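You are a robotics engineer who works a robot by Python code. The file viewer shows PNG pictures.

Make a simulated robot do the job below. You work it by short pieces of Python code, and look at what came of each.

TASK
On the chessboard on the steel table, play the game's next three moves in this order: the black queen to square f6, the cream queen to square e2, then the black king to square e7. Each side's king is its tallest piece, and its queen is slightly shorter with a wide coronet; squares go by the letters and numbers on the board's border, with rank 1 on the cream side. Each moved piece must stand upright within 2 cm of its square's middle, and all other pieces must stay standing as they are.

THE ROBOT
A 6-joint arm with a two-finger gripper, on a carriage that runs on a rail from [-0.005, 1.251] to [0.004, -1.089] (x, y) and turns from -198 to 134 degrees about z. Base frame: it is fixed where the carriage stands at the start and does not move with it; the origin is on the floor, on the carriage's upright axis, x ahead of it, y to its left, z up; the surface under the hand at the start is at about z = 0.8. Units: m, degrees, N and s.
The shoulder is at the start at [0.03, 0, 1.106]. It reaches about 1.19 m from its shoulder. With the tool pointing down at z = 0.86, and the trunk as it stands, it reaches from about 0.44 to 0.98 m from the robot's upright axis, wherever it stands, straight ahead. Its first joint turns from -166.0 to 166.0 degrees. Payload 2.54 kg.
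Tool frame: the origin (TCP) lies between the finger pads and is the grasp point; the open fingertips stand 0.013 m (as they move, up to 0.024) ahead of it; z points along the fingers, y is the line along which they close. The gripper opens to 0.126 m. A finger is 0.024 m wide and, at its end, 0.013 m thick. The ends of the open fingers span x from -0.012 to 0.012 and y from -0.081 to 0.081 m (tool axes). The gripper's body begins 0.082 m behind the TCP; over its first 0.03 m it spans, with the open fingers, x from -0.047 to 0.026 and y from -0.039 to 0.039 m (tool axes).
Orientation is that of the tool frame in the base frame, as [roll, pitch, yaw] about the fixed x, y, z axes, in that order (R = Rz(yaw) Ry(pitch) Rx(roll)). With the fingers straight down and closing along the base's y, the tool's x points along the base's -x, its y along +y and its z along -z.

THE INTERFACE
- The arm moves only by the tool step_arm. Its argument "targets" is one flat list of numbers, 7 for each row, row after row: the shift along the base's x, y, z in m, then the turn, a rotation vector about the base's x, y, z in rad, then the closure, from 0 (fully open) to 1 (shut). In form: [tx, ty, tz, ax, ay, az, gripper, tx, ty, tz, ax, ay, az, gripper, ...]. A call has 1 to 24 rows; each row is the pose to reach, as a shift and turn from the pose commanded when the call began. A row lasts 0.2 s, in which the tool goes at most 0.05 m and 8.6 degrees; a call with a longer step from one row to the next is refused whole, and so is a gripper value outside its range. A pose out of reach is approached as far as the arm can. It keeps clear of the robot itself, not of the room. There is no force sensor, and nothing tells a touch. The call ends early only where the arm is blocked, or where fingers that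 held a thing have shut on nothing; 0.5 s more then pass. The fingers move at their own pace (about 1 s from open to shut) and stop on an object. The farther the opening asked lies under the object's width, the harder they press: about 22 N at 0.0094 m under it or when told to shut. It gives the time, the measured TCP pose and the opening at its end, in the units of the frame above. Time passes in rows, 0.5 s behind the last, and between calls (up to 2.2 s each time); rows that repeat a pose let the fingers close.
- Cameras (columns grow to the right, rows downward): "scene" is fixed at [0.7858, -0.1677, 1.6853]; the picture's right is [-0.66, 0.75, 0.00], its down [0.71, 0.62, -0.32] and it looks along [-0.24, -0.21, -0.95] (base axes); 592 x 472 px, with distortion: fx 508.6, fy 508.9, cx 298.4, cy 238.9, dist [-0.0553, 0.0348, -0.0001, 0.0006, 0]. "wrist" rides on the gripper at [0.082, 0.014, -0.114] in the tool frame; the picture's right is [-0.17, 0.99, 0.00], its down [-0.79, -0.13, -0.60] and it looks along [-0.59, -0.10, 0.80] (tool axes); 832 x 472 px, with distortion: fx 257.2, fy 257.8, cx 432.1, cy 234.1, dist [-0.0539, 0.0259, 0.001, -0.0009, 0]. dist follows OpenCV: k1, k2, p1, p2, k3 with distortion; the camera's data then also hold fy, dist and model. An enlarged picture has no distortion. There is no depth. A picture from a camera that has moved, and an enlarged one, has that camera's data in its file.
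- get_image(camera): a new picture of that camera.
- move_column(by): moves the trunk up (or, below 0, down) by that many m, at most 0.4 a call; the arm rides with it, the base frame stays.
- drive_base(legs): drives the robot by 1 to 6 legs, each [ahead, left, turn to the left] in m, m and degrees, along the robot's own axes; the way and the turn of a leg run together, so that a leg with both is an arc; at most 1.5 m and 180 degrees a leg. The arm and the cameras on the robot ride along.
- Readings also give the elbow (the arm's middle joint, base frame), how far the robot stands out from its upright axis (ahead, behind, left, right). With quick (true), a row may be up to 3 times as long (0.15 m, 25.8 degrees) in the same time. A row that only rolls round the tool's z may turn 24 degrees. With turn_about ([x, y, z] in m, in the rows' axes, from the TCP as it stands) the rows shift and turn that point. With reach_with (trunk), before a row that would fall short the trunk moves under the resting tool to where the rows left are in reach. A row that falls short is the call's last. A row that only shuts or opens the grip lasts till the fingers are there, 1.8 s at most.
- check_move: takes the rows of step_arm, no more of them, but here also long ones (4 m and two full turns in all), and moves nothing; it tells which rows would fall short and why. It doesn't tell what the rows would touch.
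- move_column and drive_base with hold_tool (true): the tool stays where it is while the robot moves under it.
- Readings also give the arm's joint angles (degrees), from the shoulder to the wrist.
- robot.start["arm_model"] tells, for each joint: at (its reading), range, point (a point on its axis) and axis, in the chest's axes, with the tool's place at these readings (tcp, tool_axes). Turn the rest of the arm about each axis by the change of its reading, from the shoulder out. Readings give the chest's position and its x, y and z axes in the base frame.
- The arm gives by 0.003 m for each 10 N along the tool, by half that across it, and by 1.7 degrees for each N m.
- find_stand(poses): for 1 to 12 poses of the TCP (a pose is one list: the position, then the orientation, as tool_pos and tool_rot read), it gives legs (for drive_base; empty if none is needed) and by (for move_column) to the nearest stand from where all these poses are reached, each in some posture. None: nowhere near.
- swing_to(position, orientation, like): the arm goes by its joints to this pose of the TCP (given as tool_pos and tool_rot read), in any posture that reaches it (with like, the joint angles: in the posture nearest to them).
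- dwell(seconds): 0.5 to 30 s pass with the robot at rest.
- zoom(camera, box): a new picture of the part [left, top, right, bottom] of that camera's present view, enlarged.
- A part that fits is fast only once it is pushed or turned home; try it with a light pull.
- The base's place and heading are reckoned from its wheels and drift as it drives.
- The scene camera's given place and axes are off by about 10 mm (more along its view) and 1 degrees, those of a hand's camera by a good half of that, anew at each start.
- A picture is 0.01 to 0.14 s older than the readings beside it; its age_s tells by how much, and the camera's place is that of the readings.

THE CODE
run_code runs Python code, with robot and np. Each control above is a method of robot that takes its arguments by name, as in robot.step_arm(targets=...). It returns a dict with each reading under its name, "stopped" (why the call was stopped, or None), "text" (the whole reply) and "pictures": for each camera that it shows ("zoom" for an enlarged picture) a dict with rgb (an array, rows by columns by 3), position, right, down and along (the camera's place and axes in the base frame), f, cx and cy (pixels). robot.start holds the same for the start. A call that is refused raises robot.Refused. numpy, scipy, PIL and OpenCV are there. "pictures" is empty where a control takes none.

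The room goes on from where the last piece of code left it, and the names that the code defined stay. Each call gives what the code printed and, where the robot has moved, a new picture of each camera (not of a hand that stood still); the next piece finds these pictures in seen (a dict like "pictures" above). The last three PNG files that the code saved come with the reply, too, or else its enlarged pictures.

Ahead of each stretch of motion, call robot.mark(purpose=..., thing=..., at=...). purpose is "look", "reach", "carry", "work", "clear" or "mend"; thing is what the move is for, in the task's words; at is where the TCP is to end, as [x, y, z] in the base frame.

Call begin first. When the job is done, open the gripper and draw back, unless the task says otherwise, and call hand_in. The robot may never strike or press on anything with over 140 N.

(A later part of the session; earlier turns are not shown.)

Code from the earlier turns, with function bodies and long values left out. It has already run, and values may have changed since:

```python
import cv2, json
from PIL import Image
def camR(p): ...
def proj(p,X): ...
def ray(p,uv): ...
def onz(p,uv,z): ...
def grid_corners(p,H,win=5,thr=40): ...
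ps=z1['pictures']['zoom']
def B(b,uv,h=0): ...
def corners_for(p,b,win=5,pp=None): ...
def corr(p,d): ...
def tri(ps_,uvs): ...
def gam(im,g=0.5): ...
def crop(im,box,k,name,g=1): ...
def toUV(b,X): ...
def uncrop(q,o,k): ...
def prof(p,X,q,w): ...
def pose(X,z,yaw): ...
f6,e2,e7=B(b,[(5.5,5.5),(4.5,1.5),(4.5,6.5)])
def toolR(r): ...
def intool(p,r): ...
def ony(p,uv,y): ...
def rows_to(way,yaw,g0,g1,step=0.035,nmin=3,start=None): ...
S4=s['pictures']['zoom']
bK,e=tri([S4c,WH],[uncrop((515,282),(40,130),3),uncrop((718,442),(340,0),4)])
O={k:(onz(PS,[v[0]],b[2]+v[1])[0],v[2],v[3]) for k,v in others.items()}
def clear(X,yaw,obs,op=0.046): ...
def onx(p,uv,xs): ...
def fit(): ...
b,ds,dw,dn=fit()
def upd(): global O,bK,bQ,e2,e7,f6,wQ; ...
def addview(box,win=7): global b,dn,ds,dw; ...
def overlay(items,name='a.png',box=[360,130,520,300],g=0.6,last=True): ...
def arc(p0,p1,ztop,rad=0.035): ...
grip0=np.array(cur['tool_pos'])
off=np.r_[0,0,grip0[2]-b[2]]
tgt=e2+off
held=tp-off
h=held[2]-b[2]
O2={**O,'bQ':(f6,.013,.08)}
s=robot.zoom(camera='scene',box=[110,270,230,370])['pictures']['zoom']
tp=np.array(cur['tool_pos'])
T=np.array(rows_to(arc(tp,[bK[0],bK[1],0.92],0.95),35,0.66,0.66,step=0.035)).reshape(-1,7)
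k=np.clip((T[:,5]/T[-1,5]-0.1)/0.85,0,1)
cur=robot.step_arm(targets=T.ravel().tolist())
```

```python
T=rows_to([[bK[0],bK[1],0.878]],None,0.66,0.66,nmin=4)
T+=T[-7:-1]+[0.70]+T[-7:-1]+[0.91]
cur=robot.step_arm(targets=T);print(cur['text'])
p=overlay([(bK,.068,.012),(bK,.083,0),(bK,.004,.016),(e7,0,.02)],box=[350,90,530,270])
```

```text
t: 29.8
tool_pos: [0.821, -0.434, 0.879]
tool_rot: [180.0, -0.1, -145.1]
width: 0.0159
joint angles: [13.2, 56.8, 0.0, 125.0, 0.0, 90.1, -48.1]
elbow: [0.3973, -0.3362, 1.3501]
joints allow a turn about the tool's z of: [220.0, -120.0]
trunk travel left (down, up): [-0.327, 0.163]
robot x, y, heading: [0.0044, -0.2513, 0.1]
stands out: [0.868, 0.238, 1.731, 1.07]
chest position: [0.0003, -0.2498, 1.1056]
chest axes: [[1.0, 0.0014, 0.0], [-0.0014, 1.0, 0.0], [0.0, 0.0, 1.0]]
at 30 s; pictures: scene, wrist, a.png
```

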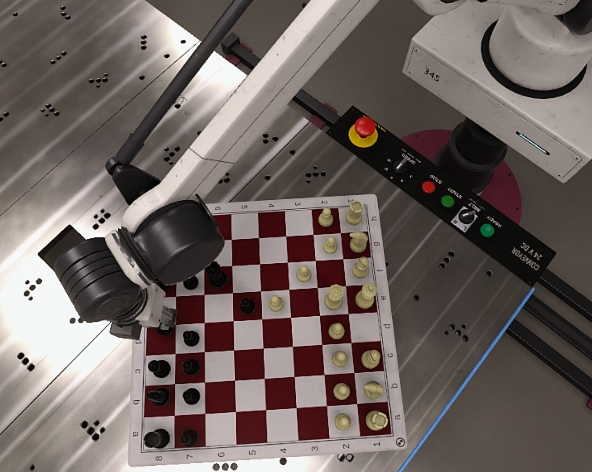

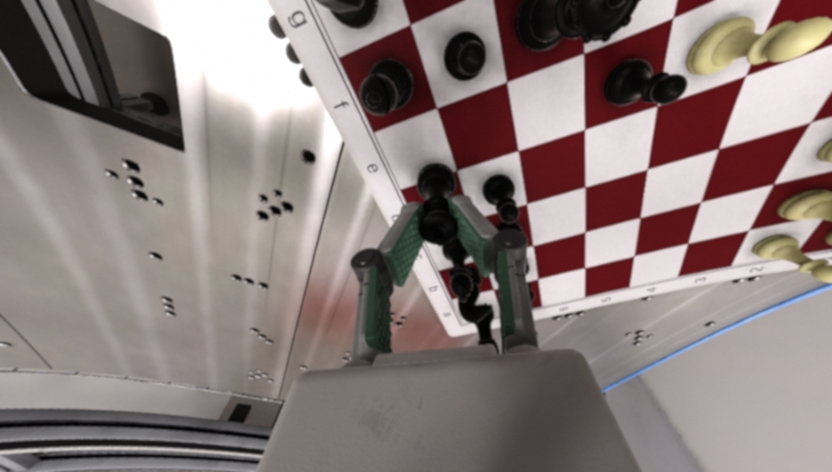

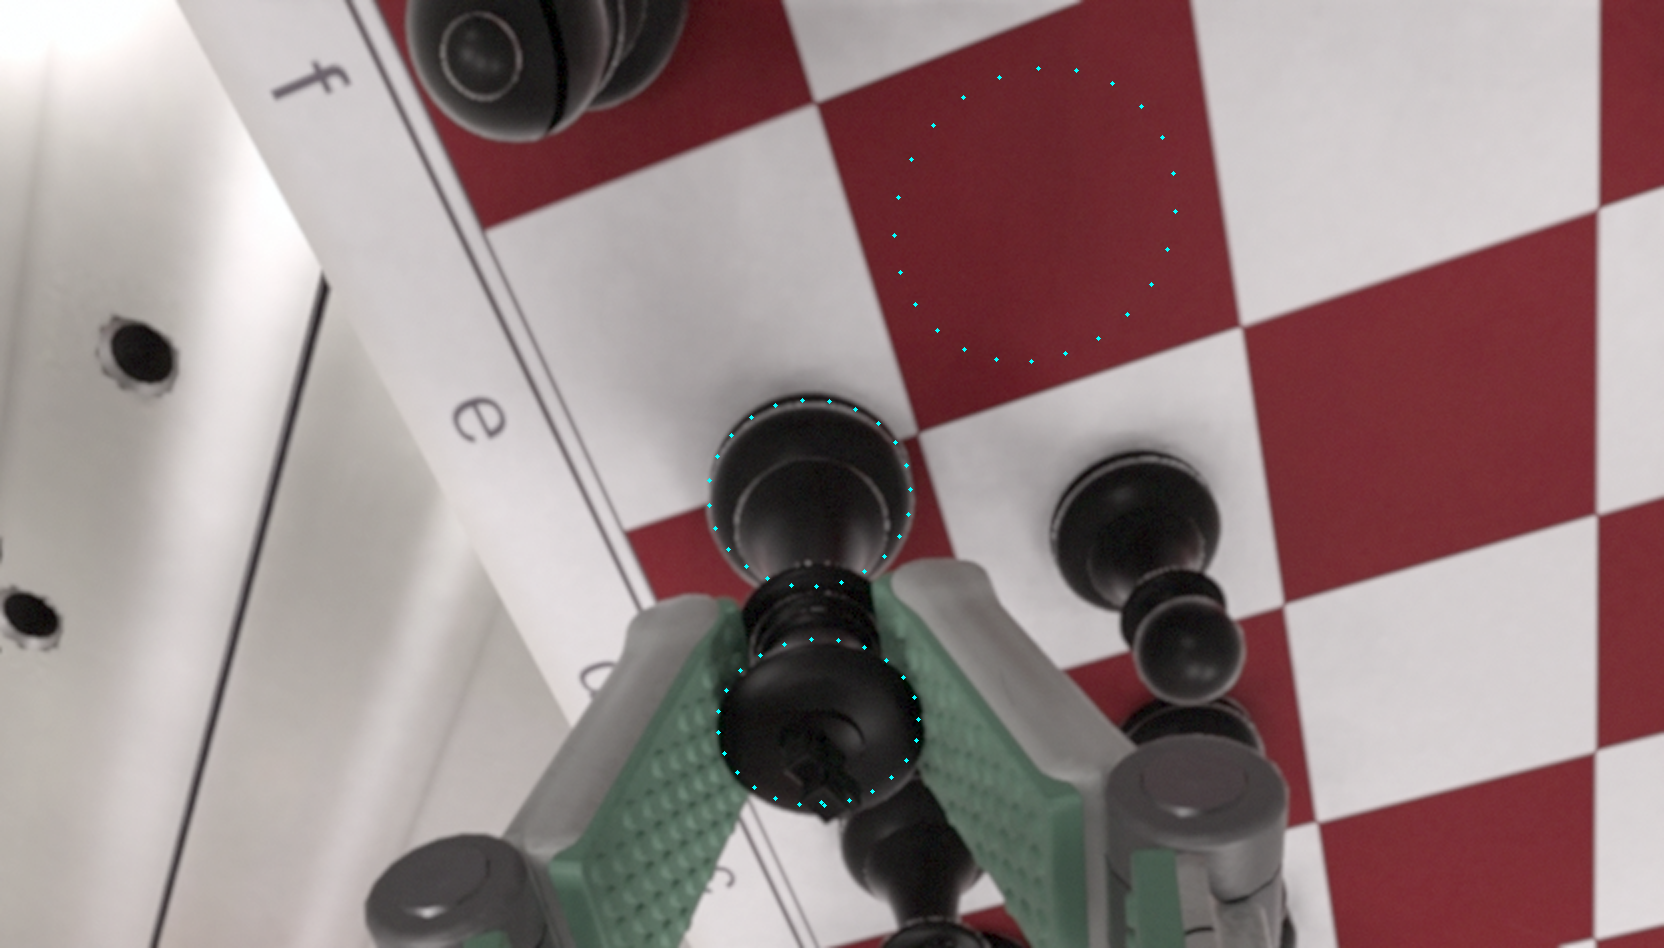

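```python
grip0=np.array(cur['tool_pos']);tgt=grip0+e7-bK
robot.mark(purpose='carry',thing='black king',at=[float(v) for v in tgt])
T=rows_to(arc(grip0,tgt,grip0[2]+0.028,0.018),None,0.91,0.91,nmin=8)
cur=robot.step_arm(targets=T);print(cur['text'])
p=overlay([(e7,.068,.012),(e7,.083,0),(e7,.004,.016)],box=[350,110,530,290])
```

```text
t: 32.0
tool_pos: [0.7701, -0.4237, 0.8783]
tool_rot: [180.0, -0.1, -145.1]
width: 0.0159
joint angles: [13.3, 51.4, 0.0, 131.1, 0.0, 90.1, -48.2]
elbow: [0.3696, -0.3284, 1.3845]
joints allow a turn about the tool's z of: [220.0, -120.0]
trunk travel left (down, up): [-0.327, 0.163]
robot x, y, heading: [0.0043, -0.2513, 0.1]
stands out: [0.817, 0.238, 1.731, 1.07]
chest position: [0.0002, -0.2497, 1.1056]
chest axes: [[1.0, 0.0014, 0.0001], [-0.0014, 1.0, 0.0], [-0.0001, 0.0, 1.0]]
at 32 s; pictures: scene, wrist, a.png
```

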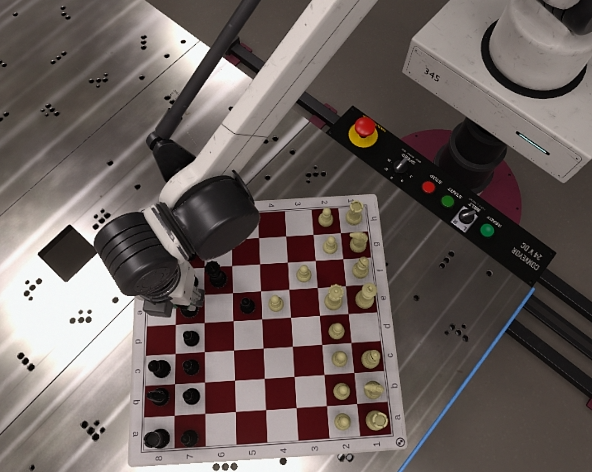

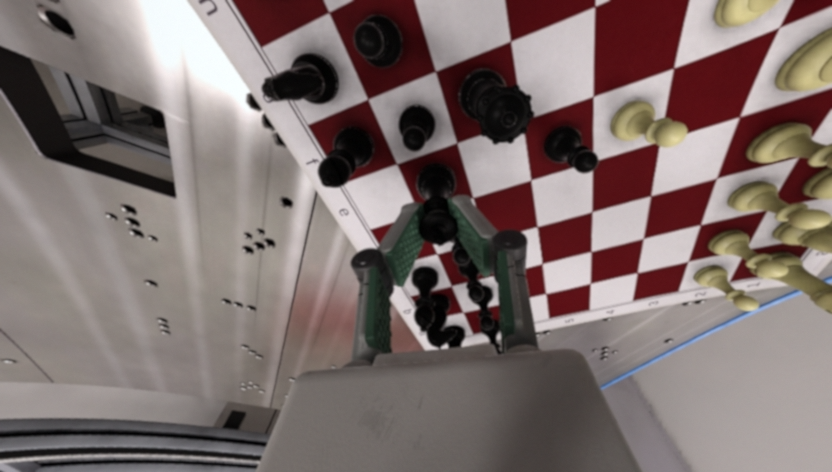

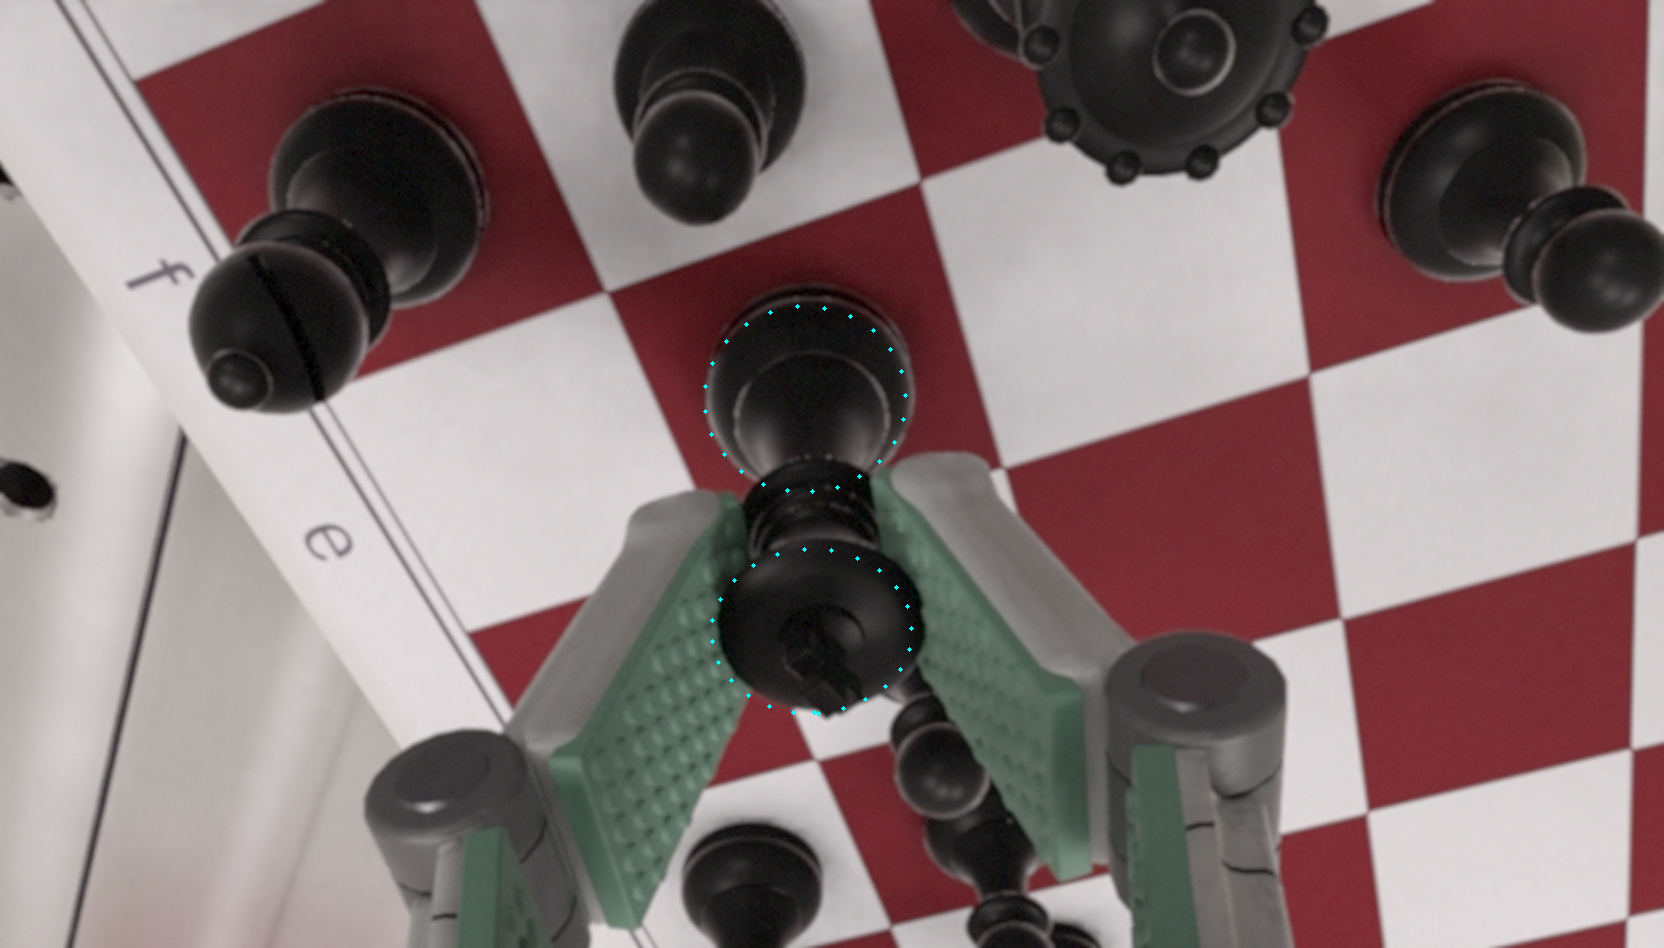

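```python
end=np.array([0.66,-0.52,1.05])
robot.mark(purpose='clear',thing='black king',at=end.tolist())
tp=np.array(cur['tool_pos'])
A=tp+[0,0,0.05];C=tp+[0,0,0.12]
way=[(1-t)**2*A+2*t*(1-t)*C+t*t*end for t in np.linspace(0,1,12)]
T=np.array(rows_to(way,None,0.66,0.66,step=0.03)).reshape(-1,7)
hi=np.where(T[:,2]>0.07)[0];T[hi,6]=np.linspace(0.6,0,len(hi))
cur=robot.step_arm(targets=[0,0,0,0,0,0,0.66]+T.ravel().tolist());print(cur['text'])
s=robot.zoom(camera='scene',box=[110,180,420,472])['pictures']['zoom']
Image.fromarray(gam(np.hstack([ps['rgb'],s['rgb']]),0.8)).resize((1776,714),Image.BICUBIC).save('a.png')
ims=[]
for box in([140,245,260,345],[280,250,400,350]):
    p=corr(robot.zoom(camera='scene',box=box)['pictures']['zoom'],ds);im=gam(p['rgb'],0.7).copy();a=np.linspace(0,2*np.pi,24,endpoint=False)
    for X,ht in((f6,.077),(e2,.077),(e7,.083)):
        for q in proj(p,np.vstack([np.c_[X[0]+.016*np.cos(a),X[1]+.016*np.sin(a),np.full(24,b[2]+.003)],X+[0,0,ht]])): cv2.circle(im,tuple(np.round(q).astype(int)),2,(0,200,255),-1)
    ims.append(im)
Image.fromarray(np.hstack(ims)).save('b.png')
```

```text
t: 35.7
tool_pos: [0.6614, -0.5206, 1.05]
tool_rot: [179.9, 0.3, -145.0]
width: 0.1247
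joint angles: [23.4, 30.5, 0.0, 119.9, 0.3, 89.9, -58.3]
elbow: [0.2381, -0.3393, 1.4914]
joints allow a turn about the tool's z of: [230.0, -110.0]
trunk travel left (down, up): [-0.327, 0.163]
robot x, y, heading: [0.0043, -0.2513, 0.1]
stands out: [0.716, 0.237, 1.731, 1.07]
chest position: [0.0003, -0.2498, 1.1056]
chest axes: [[1.0, 0.0014, 0.0], [-0.0014, 1.0, 0.0], [0.0, 0.0, 1.0]]
at 36 s; pictures: scene, wrist, a.png, b.png
```

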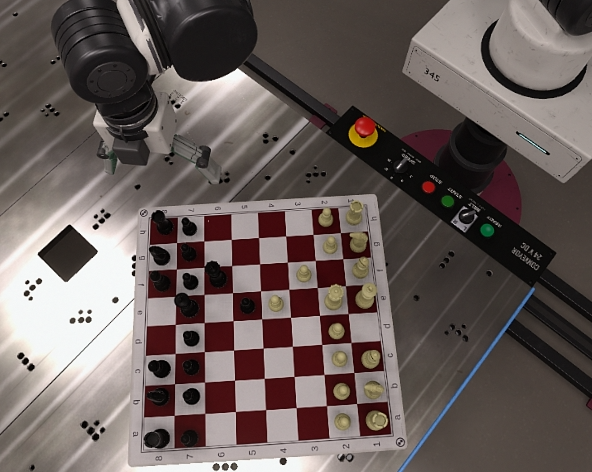

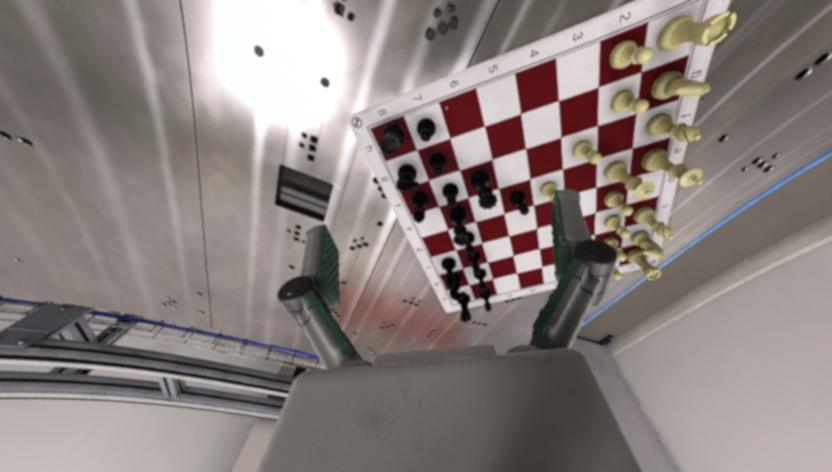

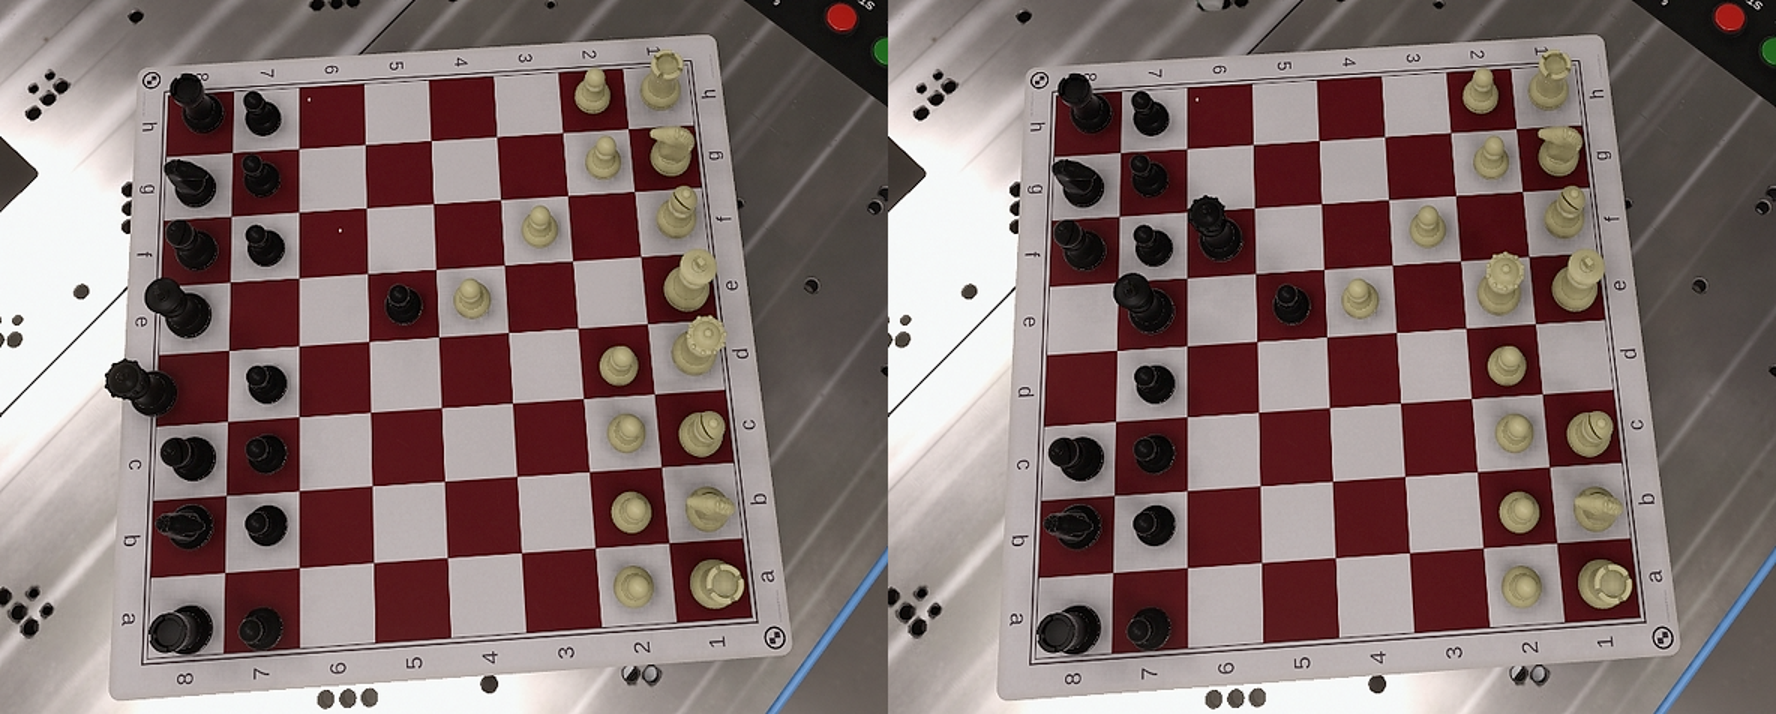

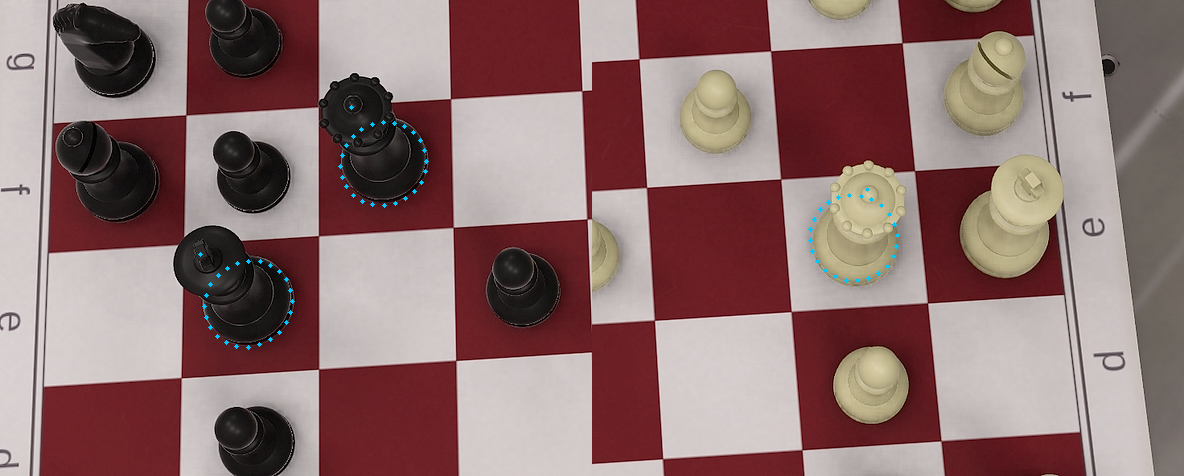

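Request:
hand_in()

```text
Handed in.
```

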